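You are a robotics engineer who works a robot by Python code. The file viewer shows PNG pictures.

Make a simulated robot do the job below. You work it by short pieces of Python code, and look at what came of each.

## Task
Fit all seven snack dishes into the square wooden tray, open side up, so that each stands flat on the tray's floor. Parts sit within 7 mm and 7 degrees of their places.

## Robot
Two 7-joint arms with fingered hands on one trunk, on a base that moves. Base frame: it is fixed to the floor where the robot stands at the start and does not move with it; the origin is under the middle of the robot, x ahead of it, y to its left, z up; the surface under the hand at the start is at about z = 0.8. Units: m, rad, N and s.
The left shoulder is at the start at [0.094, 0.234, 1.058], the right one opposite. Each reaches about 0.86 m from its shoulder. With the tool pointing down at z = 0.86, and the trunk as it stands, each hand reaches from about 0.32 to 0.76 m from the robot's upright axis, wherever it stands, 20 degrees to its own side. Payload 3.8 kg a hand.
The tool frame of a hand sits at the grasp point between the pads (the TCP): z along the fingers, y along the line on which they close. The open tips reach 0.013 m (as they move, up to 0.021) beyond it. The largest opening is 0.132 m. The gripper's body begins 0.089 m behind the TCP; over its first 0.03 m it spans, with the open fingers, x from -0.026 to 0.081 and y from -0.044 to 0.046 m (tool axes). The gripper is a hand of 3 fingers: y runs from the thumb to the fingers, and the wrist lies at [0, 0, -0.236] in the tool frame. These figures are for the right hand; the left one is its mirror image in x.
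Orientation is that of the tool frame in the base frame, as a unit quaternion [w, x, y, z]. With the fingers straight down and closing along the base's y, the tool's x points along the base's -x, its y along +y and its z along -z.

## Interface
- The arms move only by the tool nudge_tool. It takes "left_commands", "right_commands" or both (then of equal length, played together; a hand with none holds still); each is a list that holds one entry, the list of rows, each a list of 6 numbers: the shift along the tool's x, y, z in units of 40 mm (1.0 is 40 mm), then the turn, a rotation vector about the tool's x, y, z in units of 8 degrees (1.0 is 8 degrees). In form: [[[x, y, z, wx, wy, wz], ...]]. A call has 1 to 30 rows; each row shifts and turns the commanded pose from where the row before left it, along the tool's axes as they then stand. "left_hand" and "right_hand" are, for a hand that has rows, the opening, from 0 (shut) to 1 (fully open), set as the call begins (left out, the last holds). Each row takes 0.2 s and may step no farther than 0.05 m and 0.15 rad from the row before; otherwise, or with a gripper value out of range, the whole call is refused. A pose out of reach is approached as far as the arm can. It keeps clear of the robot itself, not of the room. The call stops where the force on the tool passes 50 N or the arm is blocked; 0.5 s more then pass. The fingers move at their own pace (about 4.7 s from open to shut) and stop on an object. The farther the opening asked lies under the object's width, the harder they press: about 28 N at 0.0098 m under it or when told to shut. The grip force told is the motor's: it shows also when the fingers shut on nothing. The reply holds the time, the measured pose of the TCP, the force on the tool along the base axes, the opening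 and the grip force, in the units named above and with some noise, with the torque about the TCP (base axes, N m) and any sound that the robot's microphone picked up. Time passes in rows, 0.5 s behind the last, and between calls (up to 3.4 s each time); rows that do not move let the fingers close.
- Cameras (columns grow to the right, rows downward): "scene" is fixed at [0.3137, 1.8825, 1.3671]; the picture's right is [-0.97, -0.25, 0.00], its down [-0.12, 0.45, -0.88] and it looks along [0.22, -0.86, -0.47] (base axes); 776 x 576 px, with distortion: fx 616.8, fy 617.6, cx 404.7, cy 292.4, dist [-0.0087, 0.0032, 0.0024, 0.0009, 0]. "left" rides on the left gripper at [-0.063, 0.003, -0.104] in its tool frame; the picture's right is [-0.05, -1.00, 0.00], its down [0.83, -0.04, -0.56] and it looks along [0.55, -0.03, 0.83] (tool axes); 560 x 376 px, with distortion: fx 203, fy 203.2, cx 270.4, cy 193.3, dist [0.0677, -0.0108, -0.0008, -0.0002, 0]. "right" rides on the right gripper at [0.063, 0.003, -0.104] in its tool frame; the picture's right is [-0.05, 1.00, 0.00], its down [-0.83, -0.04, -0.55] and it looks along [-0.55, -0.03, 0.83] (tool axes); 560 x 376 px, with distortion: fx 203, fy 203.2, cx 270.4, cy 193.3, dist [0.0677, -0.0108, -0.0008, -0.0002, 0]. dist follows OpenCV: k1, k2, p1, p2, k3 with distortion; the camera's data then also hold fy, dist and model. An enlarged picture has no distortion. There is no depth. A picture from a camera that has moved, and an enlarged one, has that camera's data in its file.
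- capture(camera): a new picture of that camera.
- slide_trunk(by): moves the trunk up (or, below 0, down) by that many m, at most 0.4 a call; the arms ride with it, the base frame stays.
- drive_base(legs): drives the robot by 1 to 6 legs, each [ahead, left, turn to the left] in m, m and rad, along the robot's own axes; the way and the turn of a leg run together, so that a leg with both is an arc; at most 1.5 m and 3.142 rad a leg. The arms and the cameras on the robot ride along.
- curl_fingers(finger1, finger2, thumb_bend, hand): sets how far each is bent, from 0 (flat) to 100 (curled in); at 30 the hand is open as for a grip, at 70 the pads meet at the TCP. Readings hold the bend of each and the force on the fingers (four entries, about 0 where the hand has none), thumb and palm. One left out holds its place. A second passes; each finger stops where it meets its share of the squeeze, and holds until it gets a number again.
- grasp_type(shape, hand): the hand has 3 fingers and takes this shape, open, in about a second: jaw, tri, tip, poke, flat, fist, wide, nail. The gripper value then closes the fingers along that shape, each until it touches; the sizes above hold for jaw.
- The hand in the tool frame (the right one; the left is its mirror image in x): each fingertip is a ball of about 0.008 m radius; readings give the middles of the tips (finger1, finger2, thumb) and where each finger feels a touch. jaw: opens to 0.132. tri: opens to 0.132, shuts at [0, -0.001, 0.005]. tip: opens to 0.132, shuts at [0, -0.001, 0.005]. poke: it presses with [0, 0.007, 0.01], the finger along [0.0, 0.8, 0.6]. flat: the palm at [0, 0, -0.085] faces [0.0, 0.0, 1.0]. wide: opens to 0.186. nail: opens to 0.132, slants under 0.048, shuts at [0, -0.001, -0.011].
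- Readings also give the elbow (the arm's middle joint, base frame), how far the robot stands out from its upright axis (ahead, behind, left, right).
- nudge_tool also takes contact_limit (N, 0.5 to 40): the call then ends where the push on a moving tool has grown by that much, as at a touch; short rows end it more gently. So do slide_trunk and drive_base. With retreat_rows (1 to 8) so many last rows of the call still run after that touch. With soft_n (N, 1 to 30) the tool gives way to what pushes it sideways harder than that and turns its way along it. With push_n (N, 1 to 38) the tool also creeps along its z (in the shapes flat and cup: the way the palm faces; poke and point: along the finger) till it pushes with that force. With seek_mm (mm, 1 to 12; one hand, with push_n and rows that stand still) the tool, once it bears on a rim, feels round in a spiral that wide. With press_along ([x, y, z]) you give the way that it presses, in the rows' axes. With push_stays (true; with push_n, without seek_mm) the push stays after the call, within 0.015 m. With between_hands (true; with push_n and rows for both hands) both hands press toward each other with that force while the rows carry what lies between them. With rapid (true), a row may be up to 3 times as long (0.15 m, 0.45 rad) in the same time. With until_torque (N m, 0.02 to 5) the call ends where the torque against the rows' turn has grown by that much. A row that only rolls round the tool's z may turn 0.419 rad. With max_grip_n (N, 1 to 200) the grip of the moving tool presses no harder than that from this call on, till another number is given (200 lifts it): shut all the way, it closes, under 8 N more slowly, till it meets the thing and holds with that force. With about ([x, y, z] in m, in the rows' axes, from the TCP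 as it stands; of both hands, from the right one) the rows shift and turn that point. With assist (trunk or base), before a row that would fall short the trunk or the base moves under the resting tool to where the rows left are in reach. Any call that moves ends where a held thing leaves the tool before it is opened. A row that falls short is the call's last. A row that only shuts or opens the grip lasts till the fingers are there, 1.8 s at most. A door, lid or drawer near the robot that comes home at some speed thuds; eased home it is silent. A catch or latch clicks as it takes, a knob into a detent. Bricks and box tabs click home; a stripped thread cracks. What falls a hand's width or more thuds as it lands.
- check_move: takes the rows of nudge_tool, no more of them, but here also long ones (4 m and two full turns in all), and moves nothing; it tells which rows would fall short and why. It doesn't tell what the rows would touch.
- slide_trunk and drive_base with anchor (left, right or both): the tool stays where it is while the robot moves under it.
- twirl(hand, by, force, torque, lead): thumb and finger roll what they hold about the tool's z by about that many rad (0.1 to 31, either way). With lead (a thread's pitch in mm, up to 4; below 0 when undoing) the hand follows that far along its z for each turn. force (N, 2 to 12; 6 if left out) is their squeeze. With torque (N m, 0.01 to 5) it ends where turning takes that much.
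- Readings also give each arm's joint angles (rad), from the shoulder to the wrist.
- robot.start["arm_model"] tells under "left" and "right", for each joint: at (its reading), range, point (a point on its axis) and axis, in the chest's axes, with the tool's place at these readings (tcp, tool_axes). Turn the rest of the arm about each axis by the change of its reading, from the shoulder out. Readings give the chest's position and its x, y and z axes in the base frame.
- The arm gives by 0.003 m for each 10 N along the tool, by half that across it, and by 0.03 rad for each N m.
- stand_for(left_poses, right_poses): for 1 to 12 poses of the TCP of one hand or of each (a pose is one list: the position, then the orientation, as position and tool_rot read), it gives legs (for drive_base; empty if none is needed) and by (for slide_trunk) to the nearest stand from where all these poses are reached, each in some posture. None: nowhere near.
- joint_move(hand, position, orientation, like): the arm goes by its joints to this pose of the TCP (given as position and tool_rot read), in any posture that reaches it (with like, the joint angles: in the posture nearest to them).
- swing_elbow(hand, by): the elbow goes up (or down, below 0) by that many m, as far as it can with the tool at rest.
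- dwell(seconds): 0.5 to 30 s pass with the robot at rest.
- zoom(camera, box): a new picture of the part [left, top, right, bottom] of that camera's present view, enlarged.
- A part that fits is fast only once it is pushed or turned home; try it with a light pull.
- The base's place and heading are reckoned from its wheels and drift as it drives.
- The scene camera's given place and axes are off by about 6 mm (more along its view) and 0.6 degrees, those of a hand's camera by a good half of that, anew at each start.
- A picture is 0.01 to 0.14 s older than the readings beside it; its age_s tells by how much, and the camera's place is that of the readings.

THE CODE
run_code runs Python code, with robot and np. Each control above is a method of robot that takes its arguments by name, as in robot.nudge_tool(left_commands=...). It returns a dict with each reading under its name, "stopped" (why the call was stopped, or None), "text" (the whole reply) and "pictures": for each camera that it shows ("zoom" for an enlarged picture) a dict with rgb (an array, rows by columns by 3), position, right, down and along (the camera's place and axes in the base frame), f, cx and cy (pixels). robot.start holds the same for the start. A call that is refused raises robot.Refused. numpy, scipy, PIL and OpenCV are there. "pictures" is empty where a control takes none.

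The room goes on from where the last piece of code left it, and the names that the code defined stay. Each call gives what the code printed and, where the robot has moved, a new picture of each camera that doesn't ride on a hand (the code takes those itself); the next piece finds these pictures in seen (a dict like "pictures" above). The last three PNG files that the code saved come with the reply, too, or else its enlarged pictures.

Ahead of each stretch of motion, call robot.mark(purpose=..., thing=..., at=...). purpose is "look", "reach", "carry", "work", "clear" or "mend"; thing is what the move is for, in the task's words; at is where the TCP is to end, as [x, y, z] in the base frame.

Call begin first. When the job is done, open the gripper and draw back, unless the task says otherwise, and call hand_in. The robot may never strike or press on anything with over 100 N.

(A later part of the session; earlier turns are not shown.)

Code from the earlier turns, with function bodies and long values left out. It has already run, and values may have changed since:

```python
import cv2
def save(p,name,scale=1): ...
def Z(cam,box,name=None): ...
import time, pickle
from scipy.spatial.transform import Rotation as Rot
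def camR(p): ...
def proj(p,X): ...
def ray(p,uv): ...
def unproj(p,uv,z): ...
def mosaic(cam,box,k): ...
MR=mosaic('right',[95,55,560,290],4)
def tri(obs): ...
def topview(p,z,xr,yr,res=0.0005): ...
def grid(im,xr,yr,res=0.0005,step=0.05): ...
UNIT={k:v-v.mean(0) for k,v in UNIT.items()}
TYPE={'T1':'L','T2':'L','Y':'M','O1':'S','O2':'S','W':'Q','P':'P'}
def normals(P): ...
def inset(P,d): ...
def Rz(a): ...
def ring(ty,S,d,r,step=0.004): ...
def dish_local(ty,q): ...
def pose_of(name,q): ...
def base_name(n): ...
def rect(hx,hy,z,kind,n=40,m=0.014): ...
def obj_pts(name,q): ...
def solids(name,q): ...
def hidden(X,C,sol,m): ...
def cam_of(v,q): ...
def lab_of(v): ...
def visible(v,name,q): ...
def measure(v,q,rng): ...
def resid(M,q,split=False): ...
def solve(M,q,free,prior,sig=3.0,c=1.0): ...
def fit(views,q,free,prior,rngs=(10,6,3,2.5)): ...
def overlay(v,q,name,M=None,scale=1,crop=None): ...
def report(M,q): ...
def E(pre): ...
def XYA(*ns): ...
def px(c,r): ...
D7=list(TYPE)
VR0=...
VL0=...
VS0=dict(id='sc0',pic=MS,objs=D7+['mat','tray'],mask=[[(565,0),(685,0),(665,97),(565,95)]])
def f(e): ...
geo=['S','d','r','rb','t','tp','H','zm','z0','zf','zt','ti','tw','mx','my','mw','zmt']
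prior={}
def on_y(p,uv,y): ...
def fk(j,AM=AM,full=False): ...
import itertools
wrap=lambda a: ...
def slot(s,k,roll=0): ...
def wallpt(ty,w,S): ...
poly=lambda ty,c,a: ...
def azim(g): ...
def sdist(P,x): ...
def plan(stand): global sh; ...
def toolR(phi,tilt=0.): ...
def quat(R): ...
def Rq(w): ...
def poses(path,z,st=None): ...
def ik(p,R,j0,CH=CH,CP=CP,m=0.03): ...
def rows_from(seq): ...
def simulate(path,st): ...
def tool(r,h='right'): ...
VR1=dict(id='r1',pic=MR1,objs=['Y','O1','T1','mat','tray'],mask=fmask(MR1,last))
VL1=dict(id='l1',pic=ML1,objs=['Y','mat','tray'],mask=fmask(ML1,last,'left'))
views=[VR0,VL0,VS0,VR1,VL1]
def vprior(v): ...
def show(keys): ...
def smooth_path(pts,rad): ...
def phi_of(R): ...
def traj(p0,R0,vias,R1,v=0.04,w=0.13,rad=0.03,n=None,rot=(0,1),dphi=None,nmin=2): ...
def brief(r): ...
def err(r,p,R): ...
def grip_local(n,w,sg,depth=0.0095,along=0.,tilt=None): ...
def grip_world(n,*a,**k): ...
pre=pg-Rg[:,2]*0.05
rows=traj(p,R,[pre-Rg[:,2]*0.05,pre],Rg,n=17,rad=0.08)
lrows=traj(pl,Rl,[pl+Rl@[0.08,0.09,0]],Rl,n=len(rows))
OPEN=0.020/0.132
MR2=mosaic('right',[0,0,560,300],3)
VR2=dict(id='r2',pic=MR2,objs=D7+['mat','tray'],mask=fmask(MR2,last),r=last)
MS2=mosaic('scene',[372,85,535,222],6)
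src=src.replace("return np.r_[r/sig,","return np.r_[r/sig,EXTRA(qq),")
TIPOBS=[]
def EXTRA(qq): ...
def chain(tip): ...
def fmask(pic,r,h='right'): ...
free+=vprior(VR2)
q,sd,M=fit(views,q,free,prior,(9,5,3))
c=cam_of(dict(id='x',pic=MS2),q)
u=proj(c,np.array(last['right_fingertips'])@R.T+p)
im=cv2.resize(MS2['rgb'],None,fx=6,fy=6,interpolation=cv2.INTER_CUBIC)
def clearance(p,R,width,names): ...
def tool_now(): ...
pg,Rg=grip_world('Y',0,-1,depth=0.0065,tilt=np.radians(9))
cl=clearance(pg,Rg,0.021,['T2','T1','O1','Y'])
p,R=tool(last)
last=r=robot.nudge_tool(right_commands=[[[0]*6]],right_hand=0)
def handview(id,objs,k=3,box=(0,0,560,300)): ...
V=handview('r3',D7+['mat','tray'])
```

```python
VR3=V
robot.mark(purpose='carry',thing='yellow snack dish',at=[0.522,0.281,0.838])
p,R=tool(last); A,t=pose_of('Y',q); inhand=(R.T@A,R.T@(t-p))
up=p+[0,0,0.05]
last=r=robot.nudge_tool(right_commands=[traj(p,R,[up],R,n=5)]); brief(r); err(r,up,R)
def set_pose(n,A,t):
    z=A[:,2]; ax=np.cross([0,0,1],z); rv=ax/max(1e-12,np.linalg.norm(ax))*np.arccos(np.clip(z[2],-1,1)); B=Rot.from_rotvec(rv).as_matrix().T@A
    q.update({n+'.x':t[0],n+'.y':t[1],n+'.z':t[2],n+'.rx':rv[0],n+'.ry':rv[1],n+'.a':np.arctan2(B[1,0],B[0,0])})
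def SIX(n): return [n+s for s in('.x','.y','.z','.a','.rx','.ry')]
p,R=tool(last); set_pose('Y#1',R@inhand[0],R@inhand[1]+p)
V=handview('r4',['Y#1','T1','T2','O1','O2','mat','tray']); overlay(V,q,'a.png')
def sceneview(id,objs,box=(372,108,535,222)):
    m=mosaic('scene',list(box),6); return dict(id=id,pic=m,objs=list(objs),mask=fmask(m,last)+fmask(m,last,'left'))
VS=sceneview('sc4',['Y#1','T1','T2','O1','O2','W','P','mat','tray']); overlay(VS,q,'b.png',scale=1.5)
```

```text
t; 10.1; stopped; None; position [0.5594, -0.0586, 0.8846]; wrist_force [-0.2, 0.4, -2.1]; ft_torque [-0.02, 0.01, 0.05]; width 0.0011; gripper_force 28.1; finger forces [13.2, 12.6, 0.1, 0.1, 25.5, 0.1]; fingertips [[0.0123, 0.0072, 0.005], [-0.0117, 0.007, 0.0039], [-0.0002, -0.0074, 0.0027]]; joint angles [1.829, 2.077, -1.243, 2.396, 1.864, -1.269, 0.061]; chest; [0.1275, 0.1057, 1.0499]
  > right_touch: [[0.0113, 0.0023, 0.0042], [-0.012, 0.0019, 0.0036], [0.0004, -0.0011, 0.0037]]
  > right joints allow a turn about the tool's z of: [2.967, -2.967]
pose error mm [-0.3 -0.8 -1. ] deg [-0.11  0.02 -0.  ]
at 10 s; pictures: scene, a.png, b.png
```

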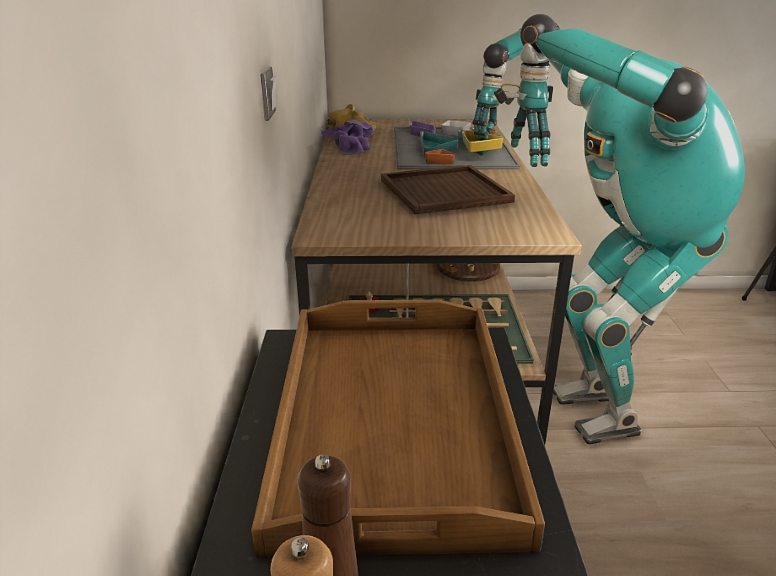

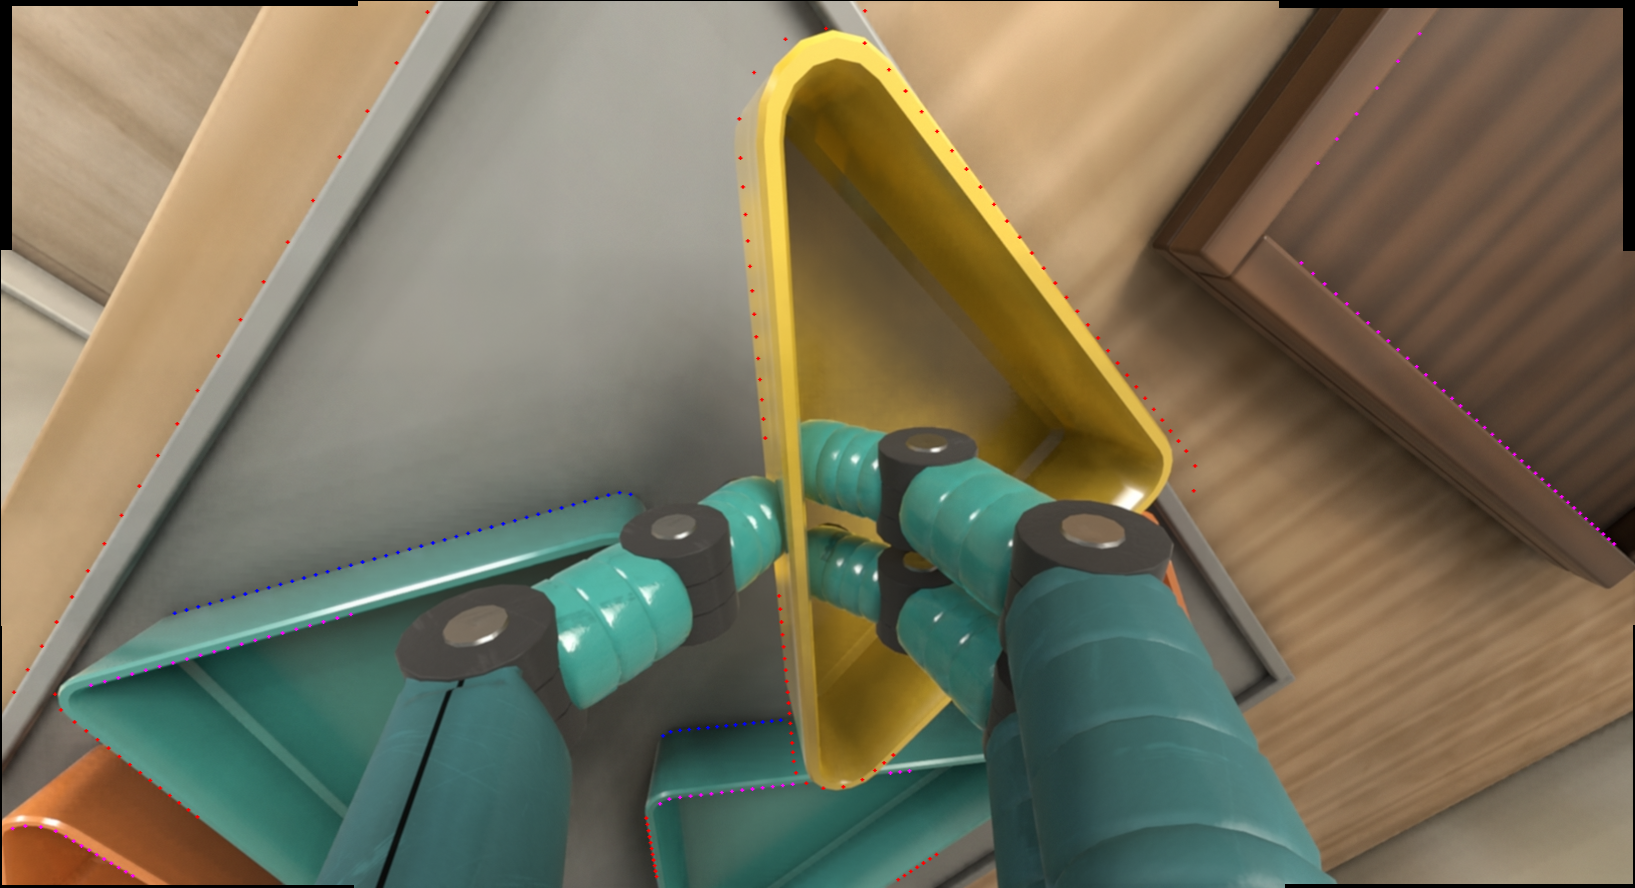

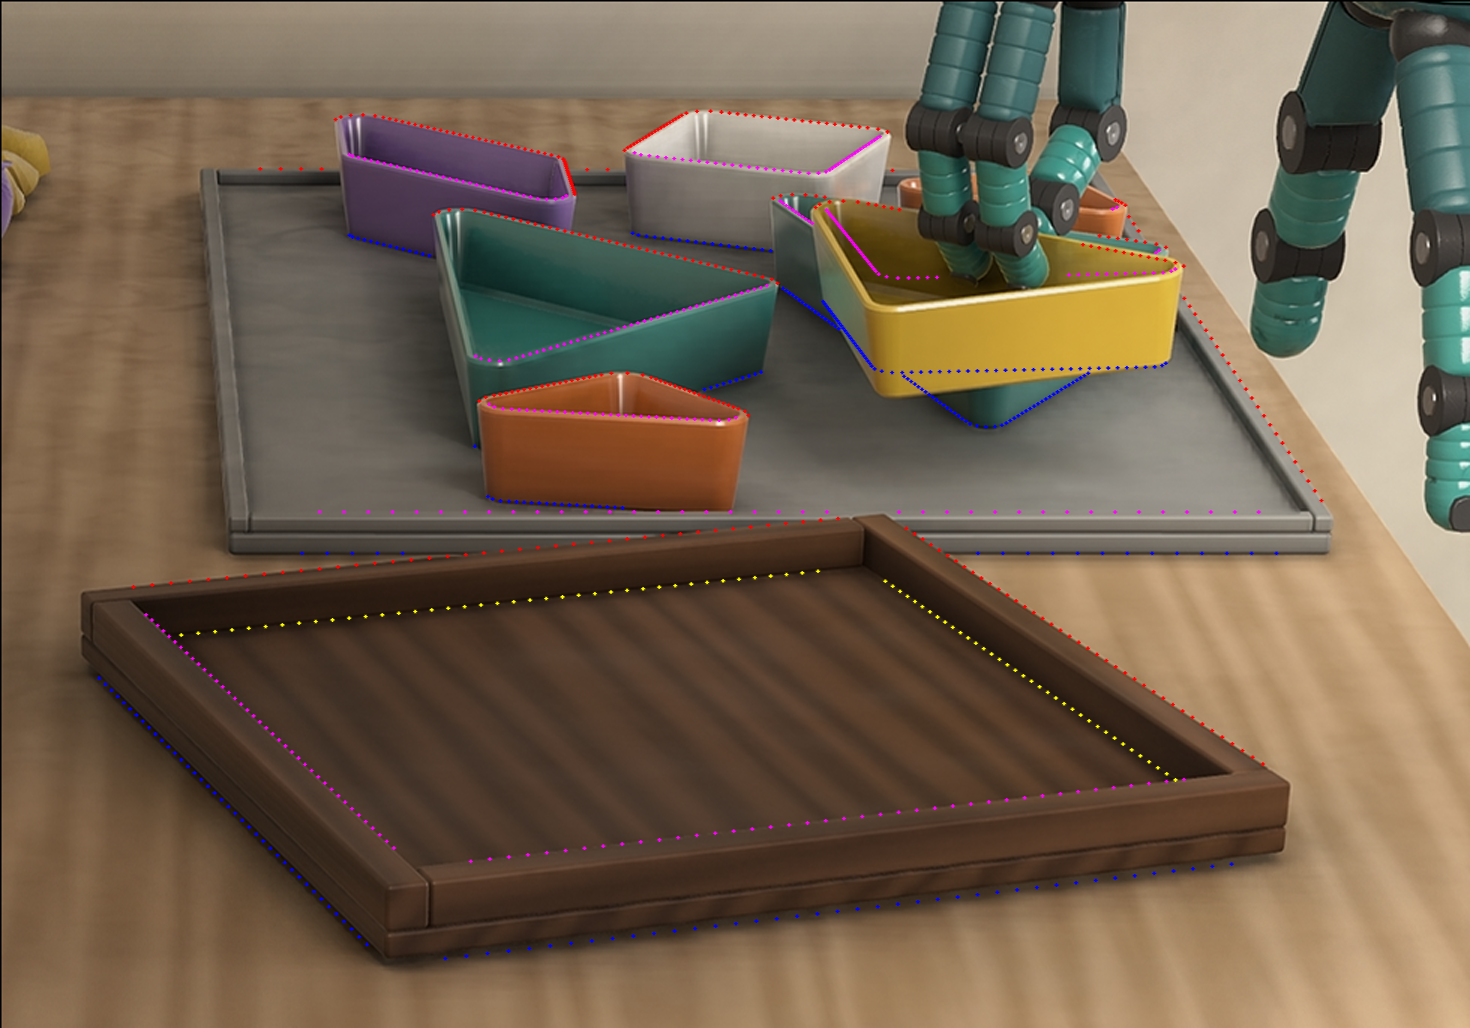

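```python
PIV=np.array([0,0.0005,0.004])
def sub(v,names):
    lab_of(v); o=dict(v); o['objs']=[n for n in v['objs'] if n in names]; o['occ']=[n for n in v['objs'] if n not in names]; return o
def score(vs,qq):
    M=sum([measure(v,qq,3) for v in vs],[]); return np.exp(-0.5*(resid(M,qq)/0.8)**2).sum() if M else 0
def fit_held(n,vs,ih,angs=np.arange(-30,30.1,1.)):
    global q,sd
    p,R=tool(last); ss=[sub(v,[n]) for v in vs]; cand=[]
    for a in np.radians(angs):
        D=Rot.from_rotvec([a,0,0]).as_matrix(); set_pose(n,R@D@ih[0],R@(D@(ih[1]-PIV)+PIV)+p)
        M=sum([measure(v,q,6) for v in ss],[]); cand.append((np.exp(-0.5*(resid(M,q)/3)**2).sum(),a,dict(q)))
    cand.sort(key=lambda x:-x[0]); out=[]
    for c in cand[:4]:
        qq,s_,M=fit(ss,c[2],SIX(n),{k:(c[2][k],0.004 if k[-2:] in('.x','.y','.z') else 0.08) for k in SIX(n)},(8,5,3)); out.append((score(ss,qq),qq,s_))
    b=max(out,key=lambda x:x[0]); q=b[1]
    fr=SIX(n)+sum([vprior(v) for v in vs if v['pic']['cam']!='scene'],[])
    q,sd,M=fit(vs,q,fr,prior,(5,3)); report(M,q)
    A,t=pose_of(n,q); new=(R.T@A,R.T@(t-p)); D=new[0]@ih[0].T
    print('turn in hand deg',np.degrees(Rot.from_matrix(D).as_rotvec()).round(1),'slip mm',((D@(PIV-ih[1])+new[1]-PIV)*1000).round(1),'tilt',np.degrees([q[n+'.rx'],q[n+'.ry']]).round(1),'pivot in dish',(new[0].T@(PIV-new[1])).round(4))
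    return new
ih1=fit_held('Y#1',[V,VS],inhand); VR4,VS4=V,VS
overlay(V,q,'a.png',scale=0.7); overlay(VS,q,'b.png')
```

```text
r4 Y#1:90/0.23 T1:51/0.46 T2:74/0.22 O2:14/0.25 mat:22/0.24 tray:46/0.26
sc4 Y#1:137/0.23 T1:96/0.25 T2:67/0.50 O1:97/0.25 O2:6/0.50 W:104/0.50 P:101/0.25 mat:84/1.50 tray:271/0.50
turn in hand deg [ 8.   0.1 -0.4] slip mm [-0.4  1.6 -1.1] tilt [-7.4  3.3] pivot in dish [-0.0013 -0.0275  0.0222]
at 10 s; pictures: a.png, b.png
```

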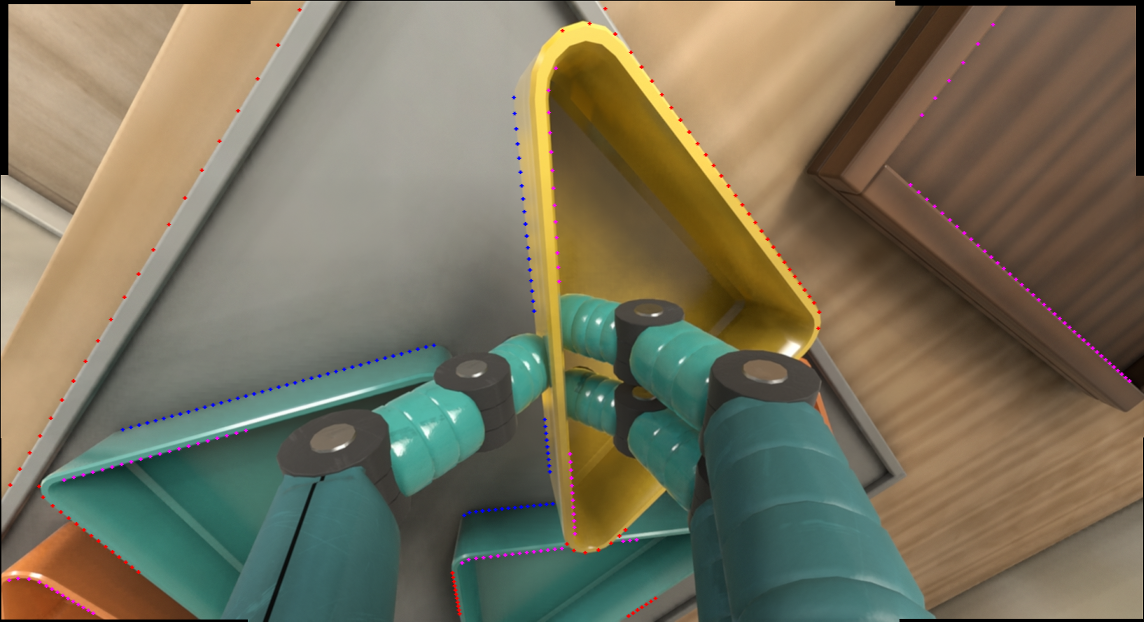

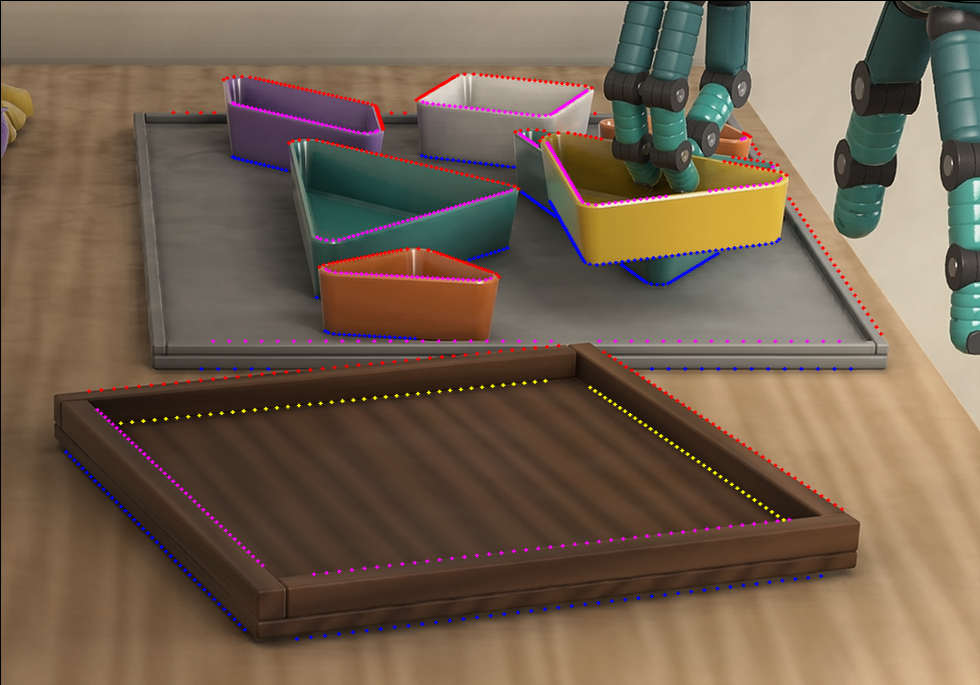

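```python
from scipy.optimize import minimize
K_LAY=1
ASG={'Y':('M',0),'T1':('B',0),'T2':('A',0),'P':('P',0),'O1':('S1',0),'W':('Q',1),'O2':('S2',0)}
placed=[]
def nominal(n):
    c,a=slot(ASG[n][0],K_LAY,ASG[n][1]); return np.r_[Rz(q['tray.a'])[:2,:2]@c*q['S']+[q['tray.x'],q['tray.y']],a+q['tray.a']]
def core(n,x): return inset(UNIT[TYPE[n]]*q['S'],q['d']+q['r'])@Rz(x[2])[:2,:2].T+x[:2]
def vdist(A,B):
    e=np.roll(B,-1,0)-B; d=A[:,None]-B[None]; t=((d*e).sum(2)/(e*e).sum(1)).clip(0,1); return np.linalg.norm(d-t[...,None]*e,axis=2).min(1)
def gaps(X):
    C={n:core(n,x) for n,x in X.items()}; G={}
    for a,b in itertools.combinations(C,2): G[a+'-'+b]=(np.r_[vdist(C[a],C[b]),vdist(C[b],C[a])]-2*q['r'])*1000
    rw=q['r']-q['tp']*(1-(q['zt']-q['zf'])/q['H'])
    for a in C: G[a+'-wall']=(q['ti']/2-abs((C[a]-[q['tray.x'],q['tray.y']])@Rz(q['tray.a'])[:2,:2]).ravel()-rw)*1000
    return G
def pgaps(X): print({k:round(float(g.min()),1) for k,g in gaps(X).items() if g.min()<8})
def xya(n): return np.array([q[k] for k in XYA(n)])
def targets(verbose=True):
    rest=[n for n in D7 if n not in placed]; fx={n:xya(n+'@') for n in placed}; N0=np.array([nominal(n) for n in rest]); sc=np.array([1e-3,1e-3,0.01])
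    mk=lambda x:{**fx,**dict(zip(rest,N0+x.reshape(-1,3)*sc))}
    def f(x): return np.log(sum(np.exp(-(g+(0.6 if k.endswith('wall') else 0))/0.6).sum() for k,g in gaps(mk(x)).items()))+0.002*(x*x).sum()+0.05*(x[2::3]**2).sum()
    s=minimize(f,np.zeros(N0.size),method='BFGS',options=dict(gtol=1e-3)); X=mk(s.x)
    if verbose: pgaps(X)
    return X
TG=targets(); print({n:((TG[n]-nominal(n))*1000).round(1) for n in D7})
def tool_for(x,ih,dz=0):
    R=Rz(x[2])@ih[0].T; return np.r_[x[:2],q['zf']+dz]-R@ih[1],R
def check(rows):
    t=robot.check_move(right_commands=[rows])['text']; assert t.startswith('every row'),t
ph,Rh=tool_for(TG['Y'],ih1,0.026); p,R=tool(last); print(ph,np.degrees(phi_of(Rh)))
rows=traj(p,R,[p+(ph-p)*[0.15,0.15,0]+[0,0,0.012],[ph[0],ph[1],p[2]+0.012],ph],Rh,rot=(0.0,0.97)); print(len(rows)); check(rows)
robot.mark(purpose='carry',thing='yellow snack dish',at=tool_for(TG['Y'],ih1)[0].tolist())
last=r=robot.nudge_tool(right_commands=[rows]); brief(r); err(r,ph,Rh)
onmat=[n for n in D7 if n!='Y']
V=handview('r5',['Y#2','O1','T1','mat','tray']); VS=sceneview('sc5',['Y#2']+onmat+['mat','tray'])
ih2=fit_held('Y#2',[V,VS],ih1,np.arange(-6,10.)); VR5,VS5=V,VS
overlay(V,q,'a.png'); overlay(VS,q,'b.png')
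```

```text
{'T1-T2': 2.7, 'T1-O1': 2.9, 'T1-P': 3.1, 'T2-O2': 2.9, 'T2-W': 3.0, 'Y-W': 2.8, 'Y-P': 2.8, 'O1-W': 2.8, 'O1-P': 2.6, 'O2-W': 2.8, 'T1-wall': 1.5, 'T2-wall': 1.5, 'Y-wall': 2.0, 'O2-wall': 1.8, 'W-wall': 7.4, 'P-wall': 1.8}
{'T1': array([ 1.2, -0.5, -0.3]), 'T2': array([ 1.1,  0.3, -0.3]), 'Y': array([-0.8,  0.2, -0.3]), 'O1': array([ 0.2, -0.6, -0.9]), 'O2': array([0.4, 1.2, 0.9]), 'W': array([ 0.1,  0.3, -0.1]), 'P': array([-0.2, -1.1,  1.1])}
[0.52419161 0.27974549 0.8620338 ] 168.55622350940988
18
t; 14.1; stopped; None; position [0.5224, 0.2797, 0.8644]; wrist_force [0.2, 0.5, -3.7]; ft_torque [-0.05, -0.07, 0.0]; width 0.0011; gripper_force 28.2; finger forces [13.3, 12.4, 0.0, 0.0, 25.7, 0.0]; fingertips [[0.0123, 0.0072, 0.005], [-0.0118, 0.0075, 0.0048], [-0.0002, -0.0074, 0.0027]]; joint angles [2.009, 0.819, -1.255, 1.593, 1.909, -1.527, -1.276]; chest; [0.1274, 0.1058, 1.0501]
  > right_touch: [[0.0104, 0.0021, 0.0037], [-0.0119, 0.0024, 0.004], [0.0005, -0.0005, 0.003]]
  > right joints allow a turn about the tool's z of: [4.887, -1.745]
pose error mm [-1.8 -0.   2.4] deg [ 0.08 -0.01  0.13]
r5 Y#2:89/0.41 tray:14/2.96
sc5 Y#2:77/0.68 T1:83/0.25 T2:72/0.50 O1:92/0.25 O2:42/0.75 W:72/0.50 P:101/0.50 mat:77/0.50 tray:210/0.50
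turn in hand deg [ 0.8 -1.2 -0.3] slip mm [0.1 0.8 2. ] tilt [ 1.1 -1. ] pivot in dish [-0.0012 -0.0289  0.0239]
at 14 s; pictures: scene, a.png, b.png
```

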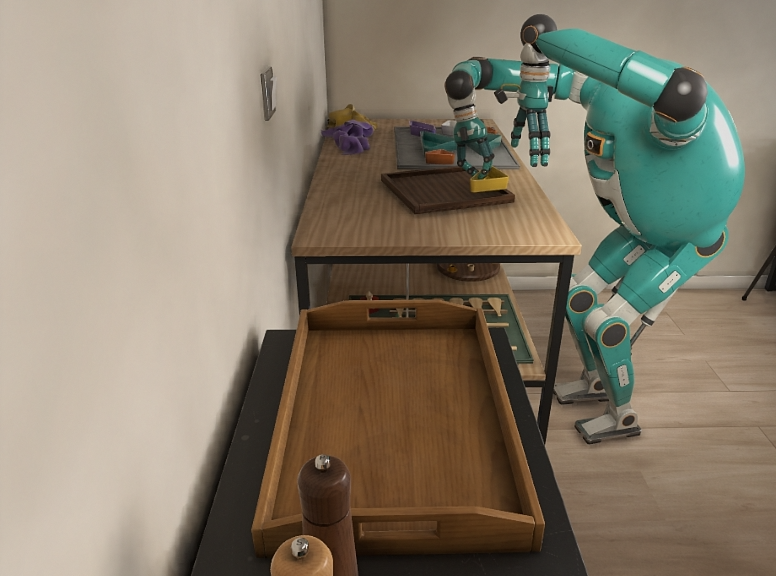

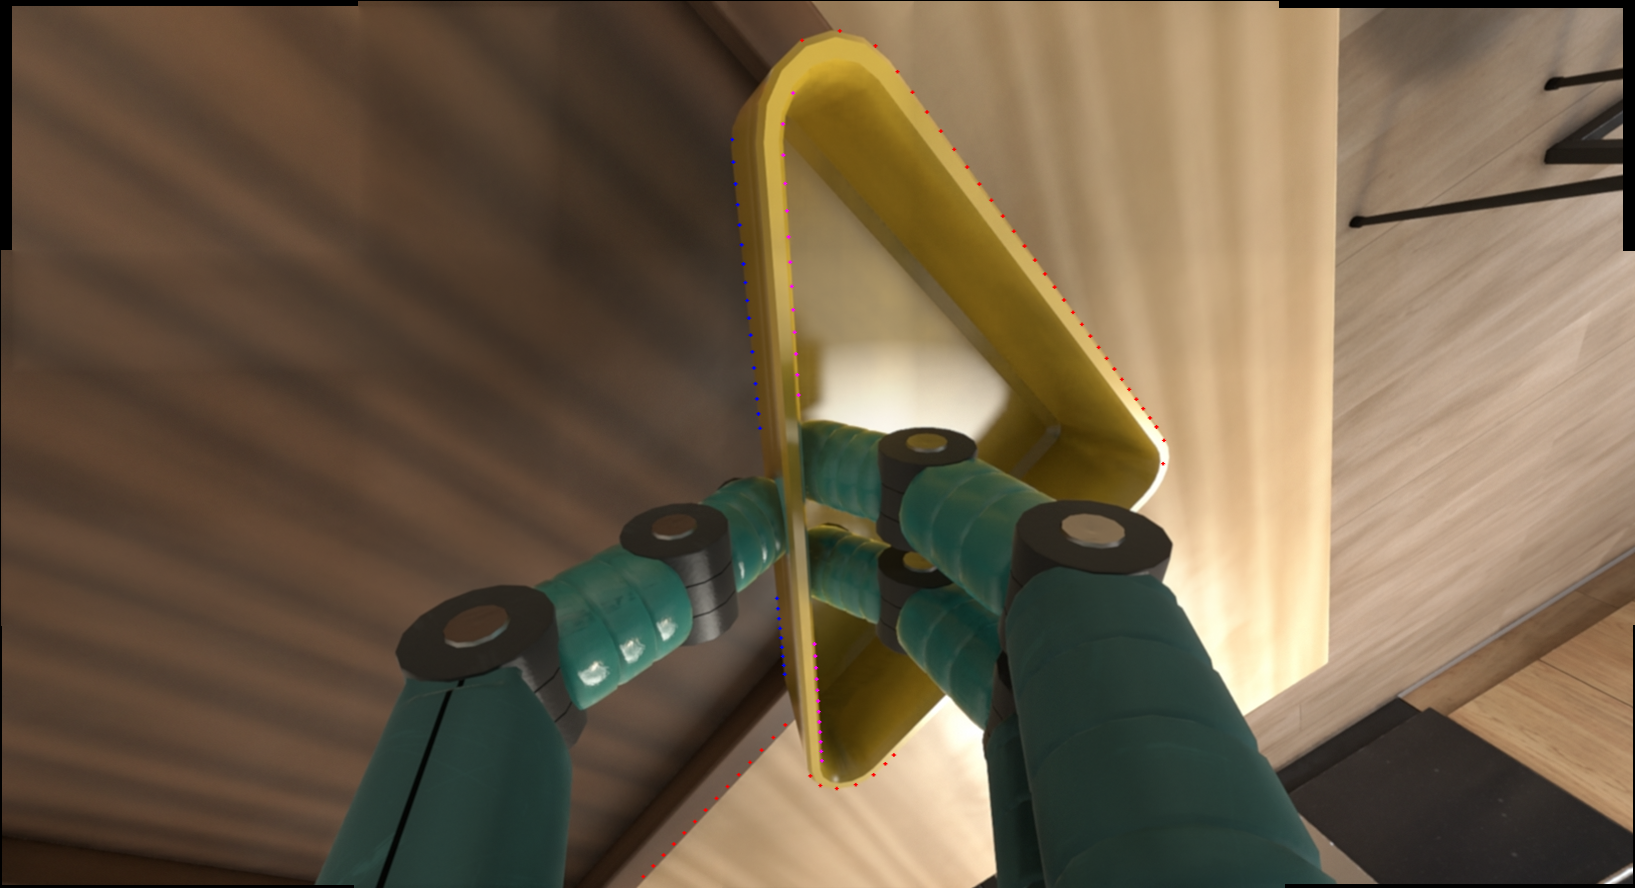

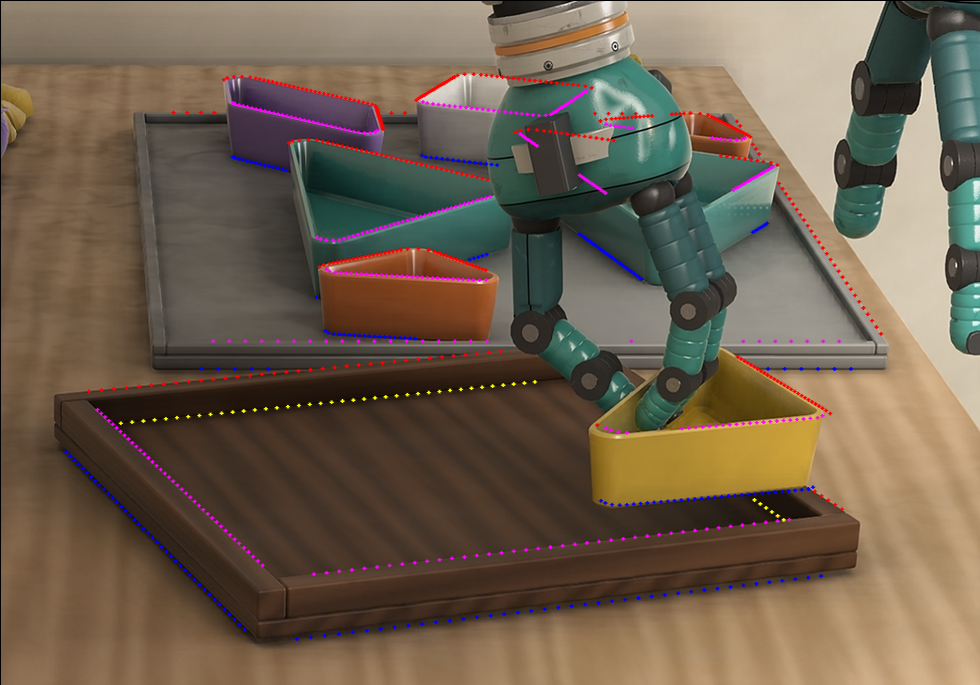

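```python
c=robot.capture(camera='right'); print(c.keys()); print(c['text']); print(c['pictures']['right']['position'],VR5['pic']['position'])
for v in (VR2,VR3,VR4,VR5):
    p,R=tool(v['r']); print((v['pic']['position']-p)@R,Rot.from_matrix(camR(v['pic'])@R).as_rotvec())
VSb=sceneview('sc5b',['Y#2']+onmat+['mat','tray'])
d=np.abs(VSb['pic']['rgb'].astype(int)-VS5['pic']['rgb']).clip(0,60)*4; save(d.astype(np.uint8),'a.png')
print(robot.check_move(right_commands=[[[0]*6]])['text']); p,R=tool(last); print(np.array(last['right_fingertips'])@R.T+p)
```

```text
dict_keys(['stopped', 'text', 'taken', 'pictures'])
taken
[0.5355 0.213  0.9642] [0.5355 0.213  0.9642]
[ 0.06388255  0.0023994  -0.10412167] [ 0.45053325  0.47693293 -1.57112399]
[ 0.06380883  0.00177327 -0.10372173] [ 0.45023837  0.47494491 -1.57061055]
[ 0.06292736  0.0034122  -0.10387085] [ 0.45133978  0.47494833 -1.57170741]
[ 0.06291906  0.0043488  -0.10296999] [ 0.45306698  0.47539109 -1.56853089]
every row is in reach
right fingertips at the last pose, as now bent (base frame): [[0.512, 0.269, 0.86], [0.517, 0.293, 0.86], [0.528, 0.278, 0.858]]
[[0.51180142 0.26927467 0.86173304]
 [0.51630634 0.29295122 0.86199117]
 [0.5286041  0.27865828 0.85965511]]
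at 14 s; pictures: scene, a.png
```

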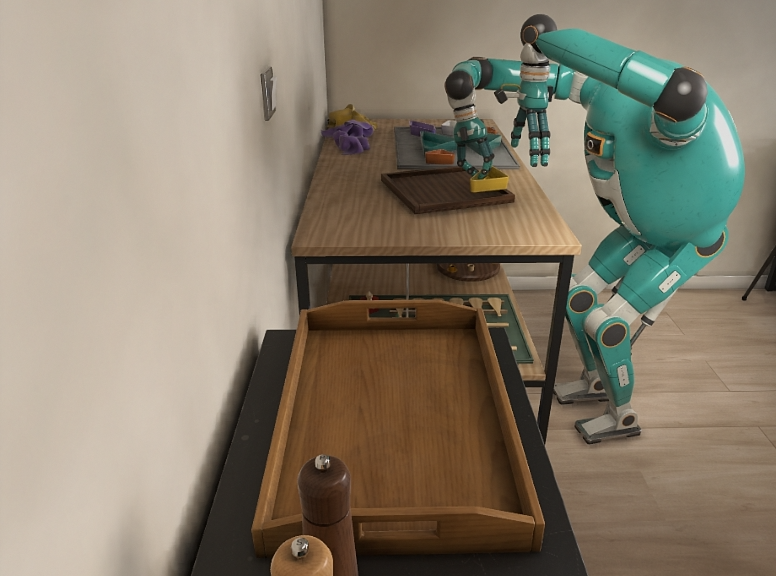

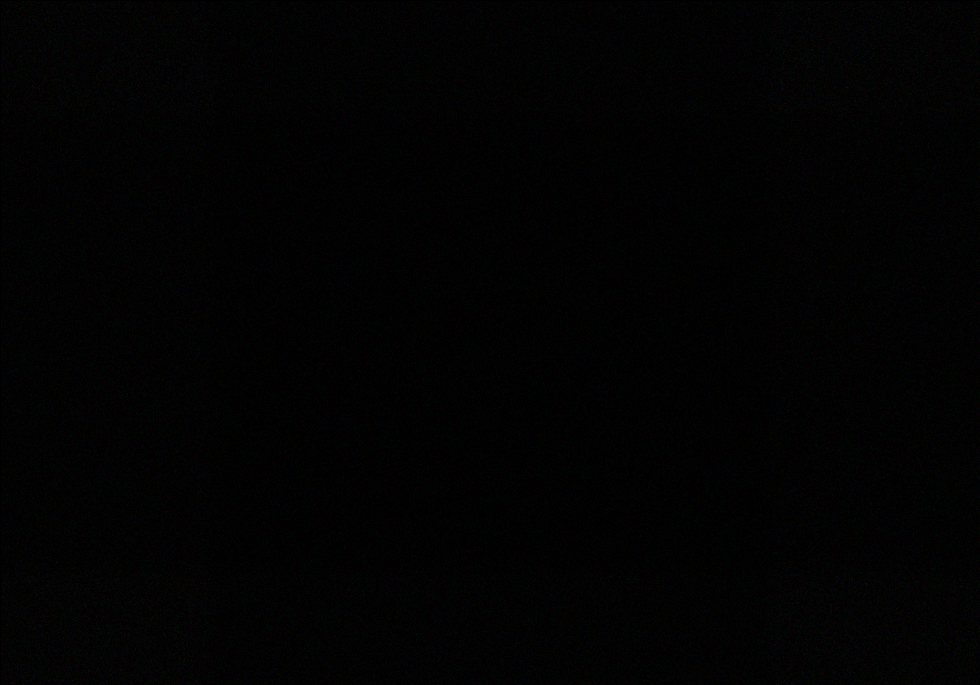

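```python
src=src.replace("    if v.get('nobottom') or (b=='tray' and c['cam']!='scene'): ok&=(K!=1)&(K!=3)\n","    if b=='tray' and c['cam']!='scene': ok=(ok|((K==2)&(face<-0.15)))&(K!=1)&(K!=3)\n    if b=='mat' and c['cam']=='scene': ok&=(K!=2)\n")
src=src.replace("def rect(hx,hy,z,kind,n=40,m=0.014)","def rect(hx,hy,z,kind,n=56,m=0.005)")
open('fitlib.py','w').write(src); exec(src)
MOUNT=np.array([0.0634,0.003,-0.104]); RM=Rot.from_rotvec([0.4511,0.4757,-1.5709]).as_matrix()
def tool_pic(c):
    R=camR(c).T@RM; return c['position']-R@MOUNT,R
def now(): return tool_pic(robot.capture(camera='right')['pictures']['right'])
def settle():
    global last
    p,R=now(); last=dict(last); last['right_position']=p.tolist(); last['right_tool_rot']=quat(R)
def bodymask(pic,r,h='right'):
    p,R=tool(r,h); U=Rot.random(150,random_state=0).apply([1,0,0]); c=cam_of(dict(id='x',pic=pic),q); s=1 if h=='right' else -1; out=[]
    for a,e,ra in(([0,0,-0.125],[0,0,-0.26],0.055),([0,0,-0.12],[0.068*s,0,-0.115],0.026)):
        X=np.vstack([a+ra*U,e+ra*U])@R.T+p; out.append(cv2.convexHull(proj(c,X).astype(np.int32)).reshape(-1,2))
    return out
def sceneview(id,objs,box=(372,108,535,222)):
    m=mosaic('scene',list(box),6); return dict(id=id,pic=m,objs=list(objs),mask=fmask(m,last)+fmask(m,last,'left')+bodymask(m,last))
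settle()
VS5['mask']+=bodymask(VS5['pic'],last); VS5.pop('lab')
# scene alone and hand alone, for comparison
for vs,fr in (([sub(VS5,['Y#2'])],['Y#2.x','Y#2.z']),):
    qq,s_,M=fit(vs,q,fr,{},(10,6,3)); report(M,qq); print([round((qq[k]-q[k])*1000,2) for k in fr])
p,R=tool(last); set_pose('Y#2',R@ih1[0],R@ih1[1]+p)
qq,s_,M=fit([sub(VR5,['Y#2'])],q,SIX('Y#2'),{},(8,5,3)); report(M,qq); print('hand',[round(qq[k],4) for k in SIX('Y#2')]); q=qq
qq,s_,M=fit([sub(VS5,['Y#2'])],q,['Y#2.x','Y#2.z','Y#2.a','Y#2.rx','Y#2.ry'],{},(8,5,3)); report(M,qq); print('scene',[round(qq[k],4) for k in SIX('Y#2')])
overlay(VR5,q,'a.png'); overlay(VS5,q,'b.png',scale=3,crop=(540,320,900,600)); overlay(VS5,qq,'c.png',scale=3,crop=(540,320,900,600))
```

```text
sc5 Y#2:79/0.79
[np.float64(1.13), np.float64(0.33)]
r5 Y#2:88/0.26
hand [np.float64(0.4934), np.float64(0.2869), np.float64(0.8379), np.float64(1.3933), np.float64(-0.011), np.float64(-0.0115)]
sc5 Y#2:88/0.25
scene [np.float64(0.4957), np.float64(0.2869), np.float64(0.8369), np.float64(1.3837), np.float64(0.0001), np.float64(-0.0029)]
at 14 s; pictures: a.png, b.png, c.png
```

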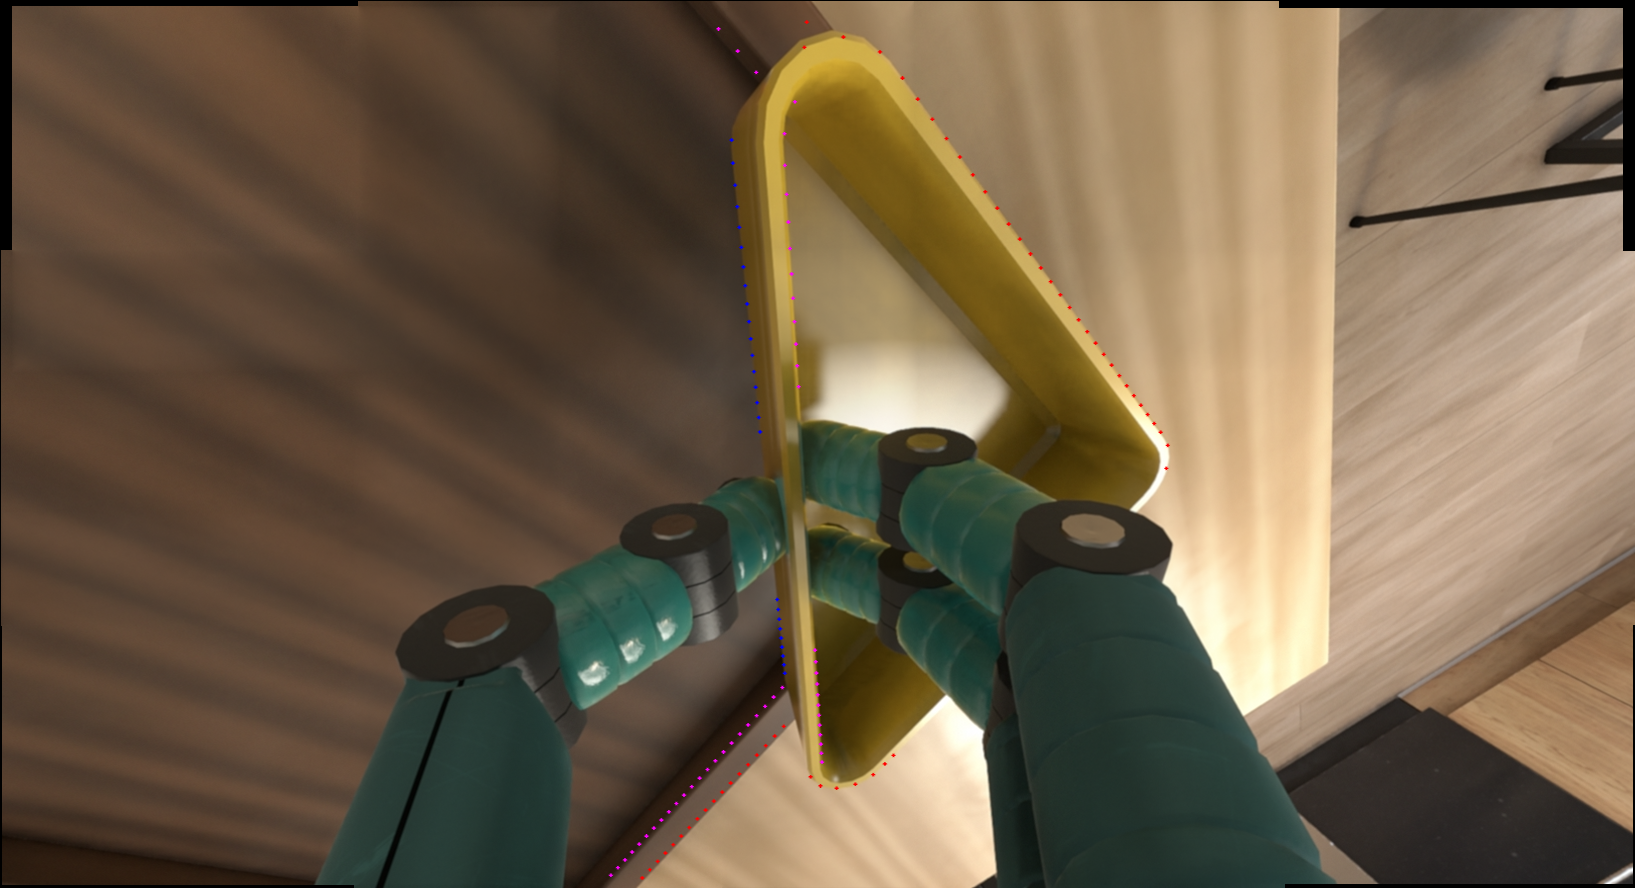

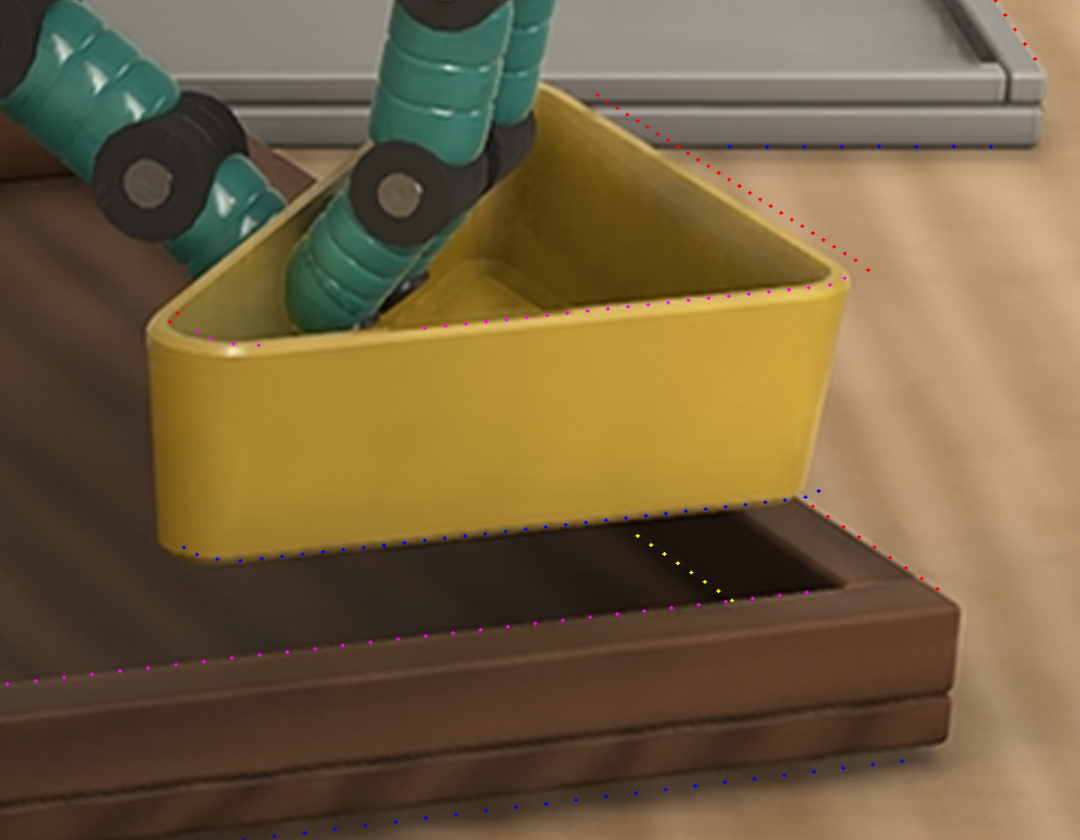

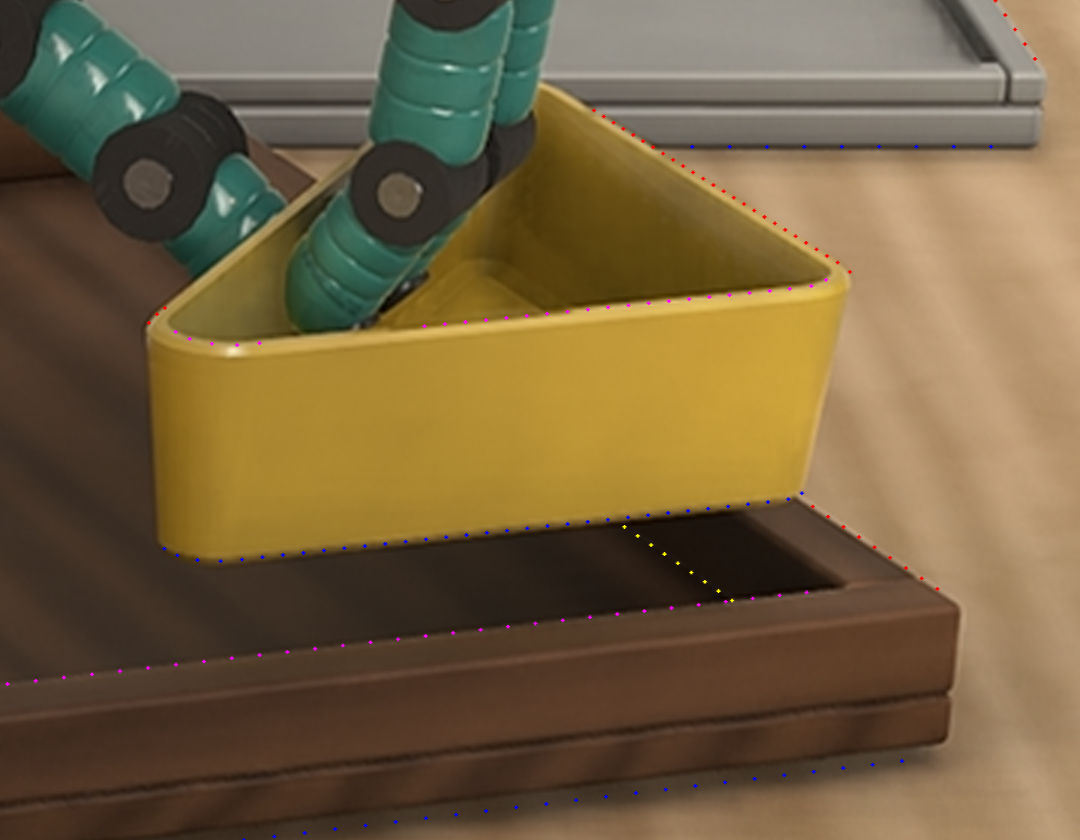

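```python
q=qq; q.update(z0=0.802,zmt=0.814)
VR3['objs']=['Y#0' if n=='Y' else n for n in VR3['objs']]; set_pose('Y#0',*pose_of('Y',q))
for k in E('r5'): prior[k]=(0,0.002 if k[-1] in '012' else 0.002); q[k]=0
q,sd,M=fit([VR5],q,E('r5'),prior,(20,12,6)); show(E('r5'))
VS4['objs'],VS4['occ']=['Y#1'],[]; VS5['objs'],VS5['occ']=['Y#2'],[]
views=[VR0,VL0,VS0,VR1,VL1,VR2,VR3,VR4,VS4,VR5,VS5]
def vprior(v):
    for i,k in enumerate(E(v['id'])): prior[k]=(0,0.0005 if i<3 else 0.001)
    return E(v['id'])
free=geo+XYA(*D7,'mat','tray','s0')+E('scene')+E('left')+E('right')+sum([vprior(v) for v in views if v['pic']['cam']!='scene'],[])+SIX('Y#0')+SIX('Y#1')+SIX('Y#2')
t=time.time(); q,sd,M=fit(views,q,free,prior,(7,4,3)); print(time.time()-t)
show(geo+XYA('tray','s0')+E('right')+SIX('Y#2')); report(M,q)
for v in views:
    if v['pic']['cam']!='scene': print(v['id'],np.round([q[k]*1000 for k in E(v['id'])],2))
overlay(VR5,q,'a.png'); overlay(VS0,q,'b.png',scale=1.5)
```

```text
r5.e0 -0.0025(0.3) | r5.e1 0.0009(0.5) | r5.e2 -0.0002(0.5) | r5.e3 -0.0001(1.9) | r5.e4 -0.0008(1.8) | r5.e5 0.0010(1.8)
24.963160514831543
S 0.2589(1.2) | d 0.0010(0.2) | r 0.0111(0.2) | rb 0.0071(0.4) | t 0.0034(0.2) | tp 0.0040(0.2) | H 0.0329(0.3) | zm 0.8093(1.7) | z0 0.8010(1.6) | zf 0.8115(1.6) | zt 0.8252(1.6) | ti 0.2578(0.5) | tw 0.0128(0.2) | mx 0.1860(0.5) | my 0.2493(0.7) | mw 0.0062(0.3) | zmt 0.8139(1.7) | tray.x 0.6157(0.7) | tray.y 0.2628(0.7) | tray.a 0.5983(2.2) | s0.x 0.0003(0.7) | s0.y -0.0004(1.0) | s0.a 0.0022(1.3) | right.e0 0.0012(0.7) | right.e1 0.0026(1.0) | right.e2 -0.0004(1.4) | right.e3 0.0019(1.2) | right.e4 -0.0035(1.4) | right.e5 0.0003(1.7) | Y#2.x 0.4943(0.8) | Y#2.y 0.2858(0.7) | Y#2.z 0.8382(1.7) | Y#2.a 1.3888(5.5) | Y#2.rx 0.0006(8.7) | Y#2.ry -0.0109(8.8)
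r0 T1:223/0.22 T2:183/0.25 Y:147/0.23 O1:80/0.27 O2:107/0.24 W:105/0.23 P:131/0.24 mat:218/0.22 tray:84/0.63
l0 Y:163/0.24 O1:30/0.29 T2:57/0.23 mat:89/0.24 tray:253/0.45
sc0 T1:93/0.33 T2:177/0.28 Y:136/0.31 O1:97/0.22 O2:76/0.62 W:88/0.46 P:101/0.28 mat:86/0.36 tray:413/0.32
r1 Y:66/0.25 O1:108/0.25 T1:181/0.22 mat:109/0.26 tray:293/0.48
l1 Y:83/0.49 mat:36/0.21 tray:153/0.25
r2 T1:75/0.38 T2:81/0.26 Y:81/0.24 O2:36/0.49 mat:56/0.28 tray:51/0.26
r3 T1:28/0.23 T2:34/0.54 Y#0:72/0.19 mat:35/0.26 tray:25/0.71
r4 Y#1:90/0.23 T1:51/0.29 T2:74/0.19 O2:14/0.23 mat:28/0.20 tray:66/0.22
sc4 Y#1:137/0.22
r5 Y#2:85/0.49 tray:42/1.33
sc5 Y#2:88/0.31
r0 [ 0.16 -0.22  0.15  0.3   0.41  0.17]
l0 [ 0.17  0.02 -0.18 -0.05  0.56  0.13]
r1 [ 0.21 -0.2  -0.18  0.15 -0.07  0.07]
l1 [-0.15  0.02  0.19  0.13 -0.62  0.1 ]
r2 [-0.16  0.22 -0.17 -0.17 -0.3  -0.27]
r3 [ 0.16  0.25  0.49 -0.19 -0.05  0.13]
r4 [-0.04 -0.05 -0.4   0.07 -0.05 -0.09]
r5 [-0.28  0.09  0.08 -0.06 -0.13  0.  ]
at 14 s; pictures: a.png, b.png
```

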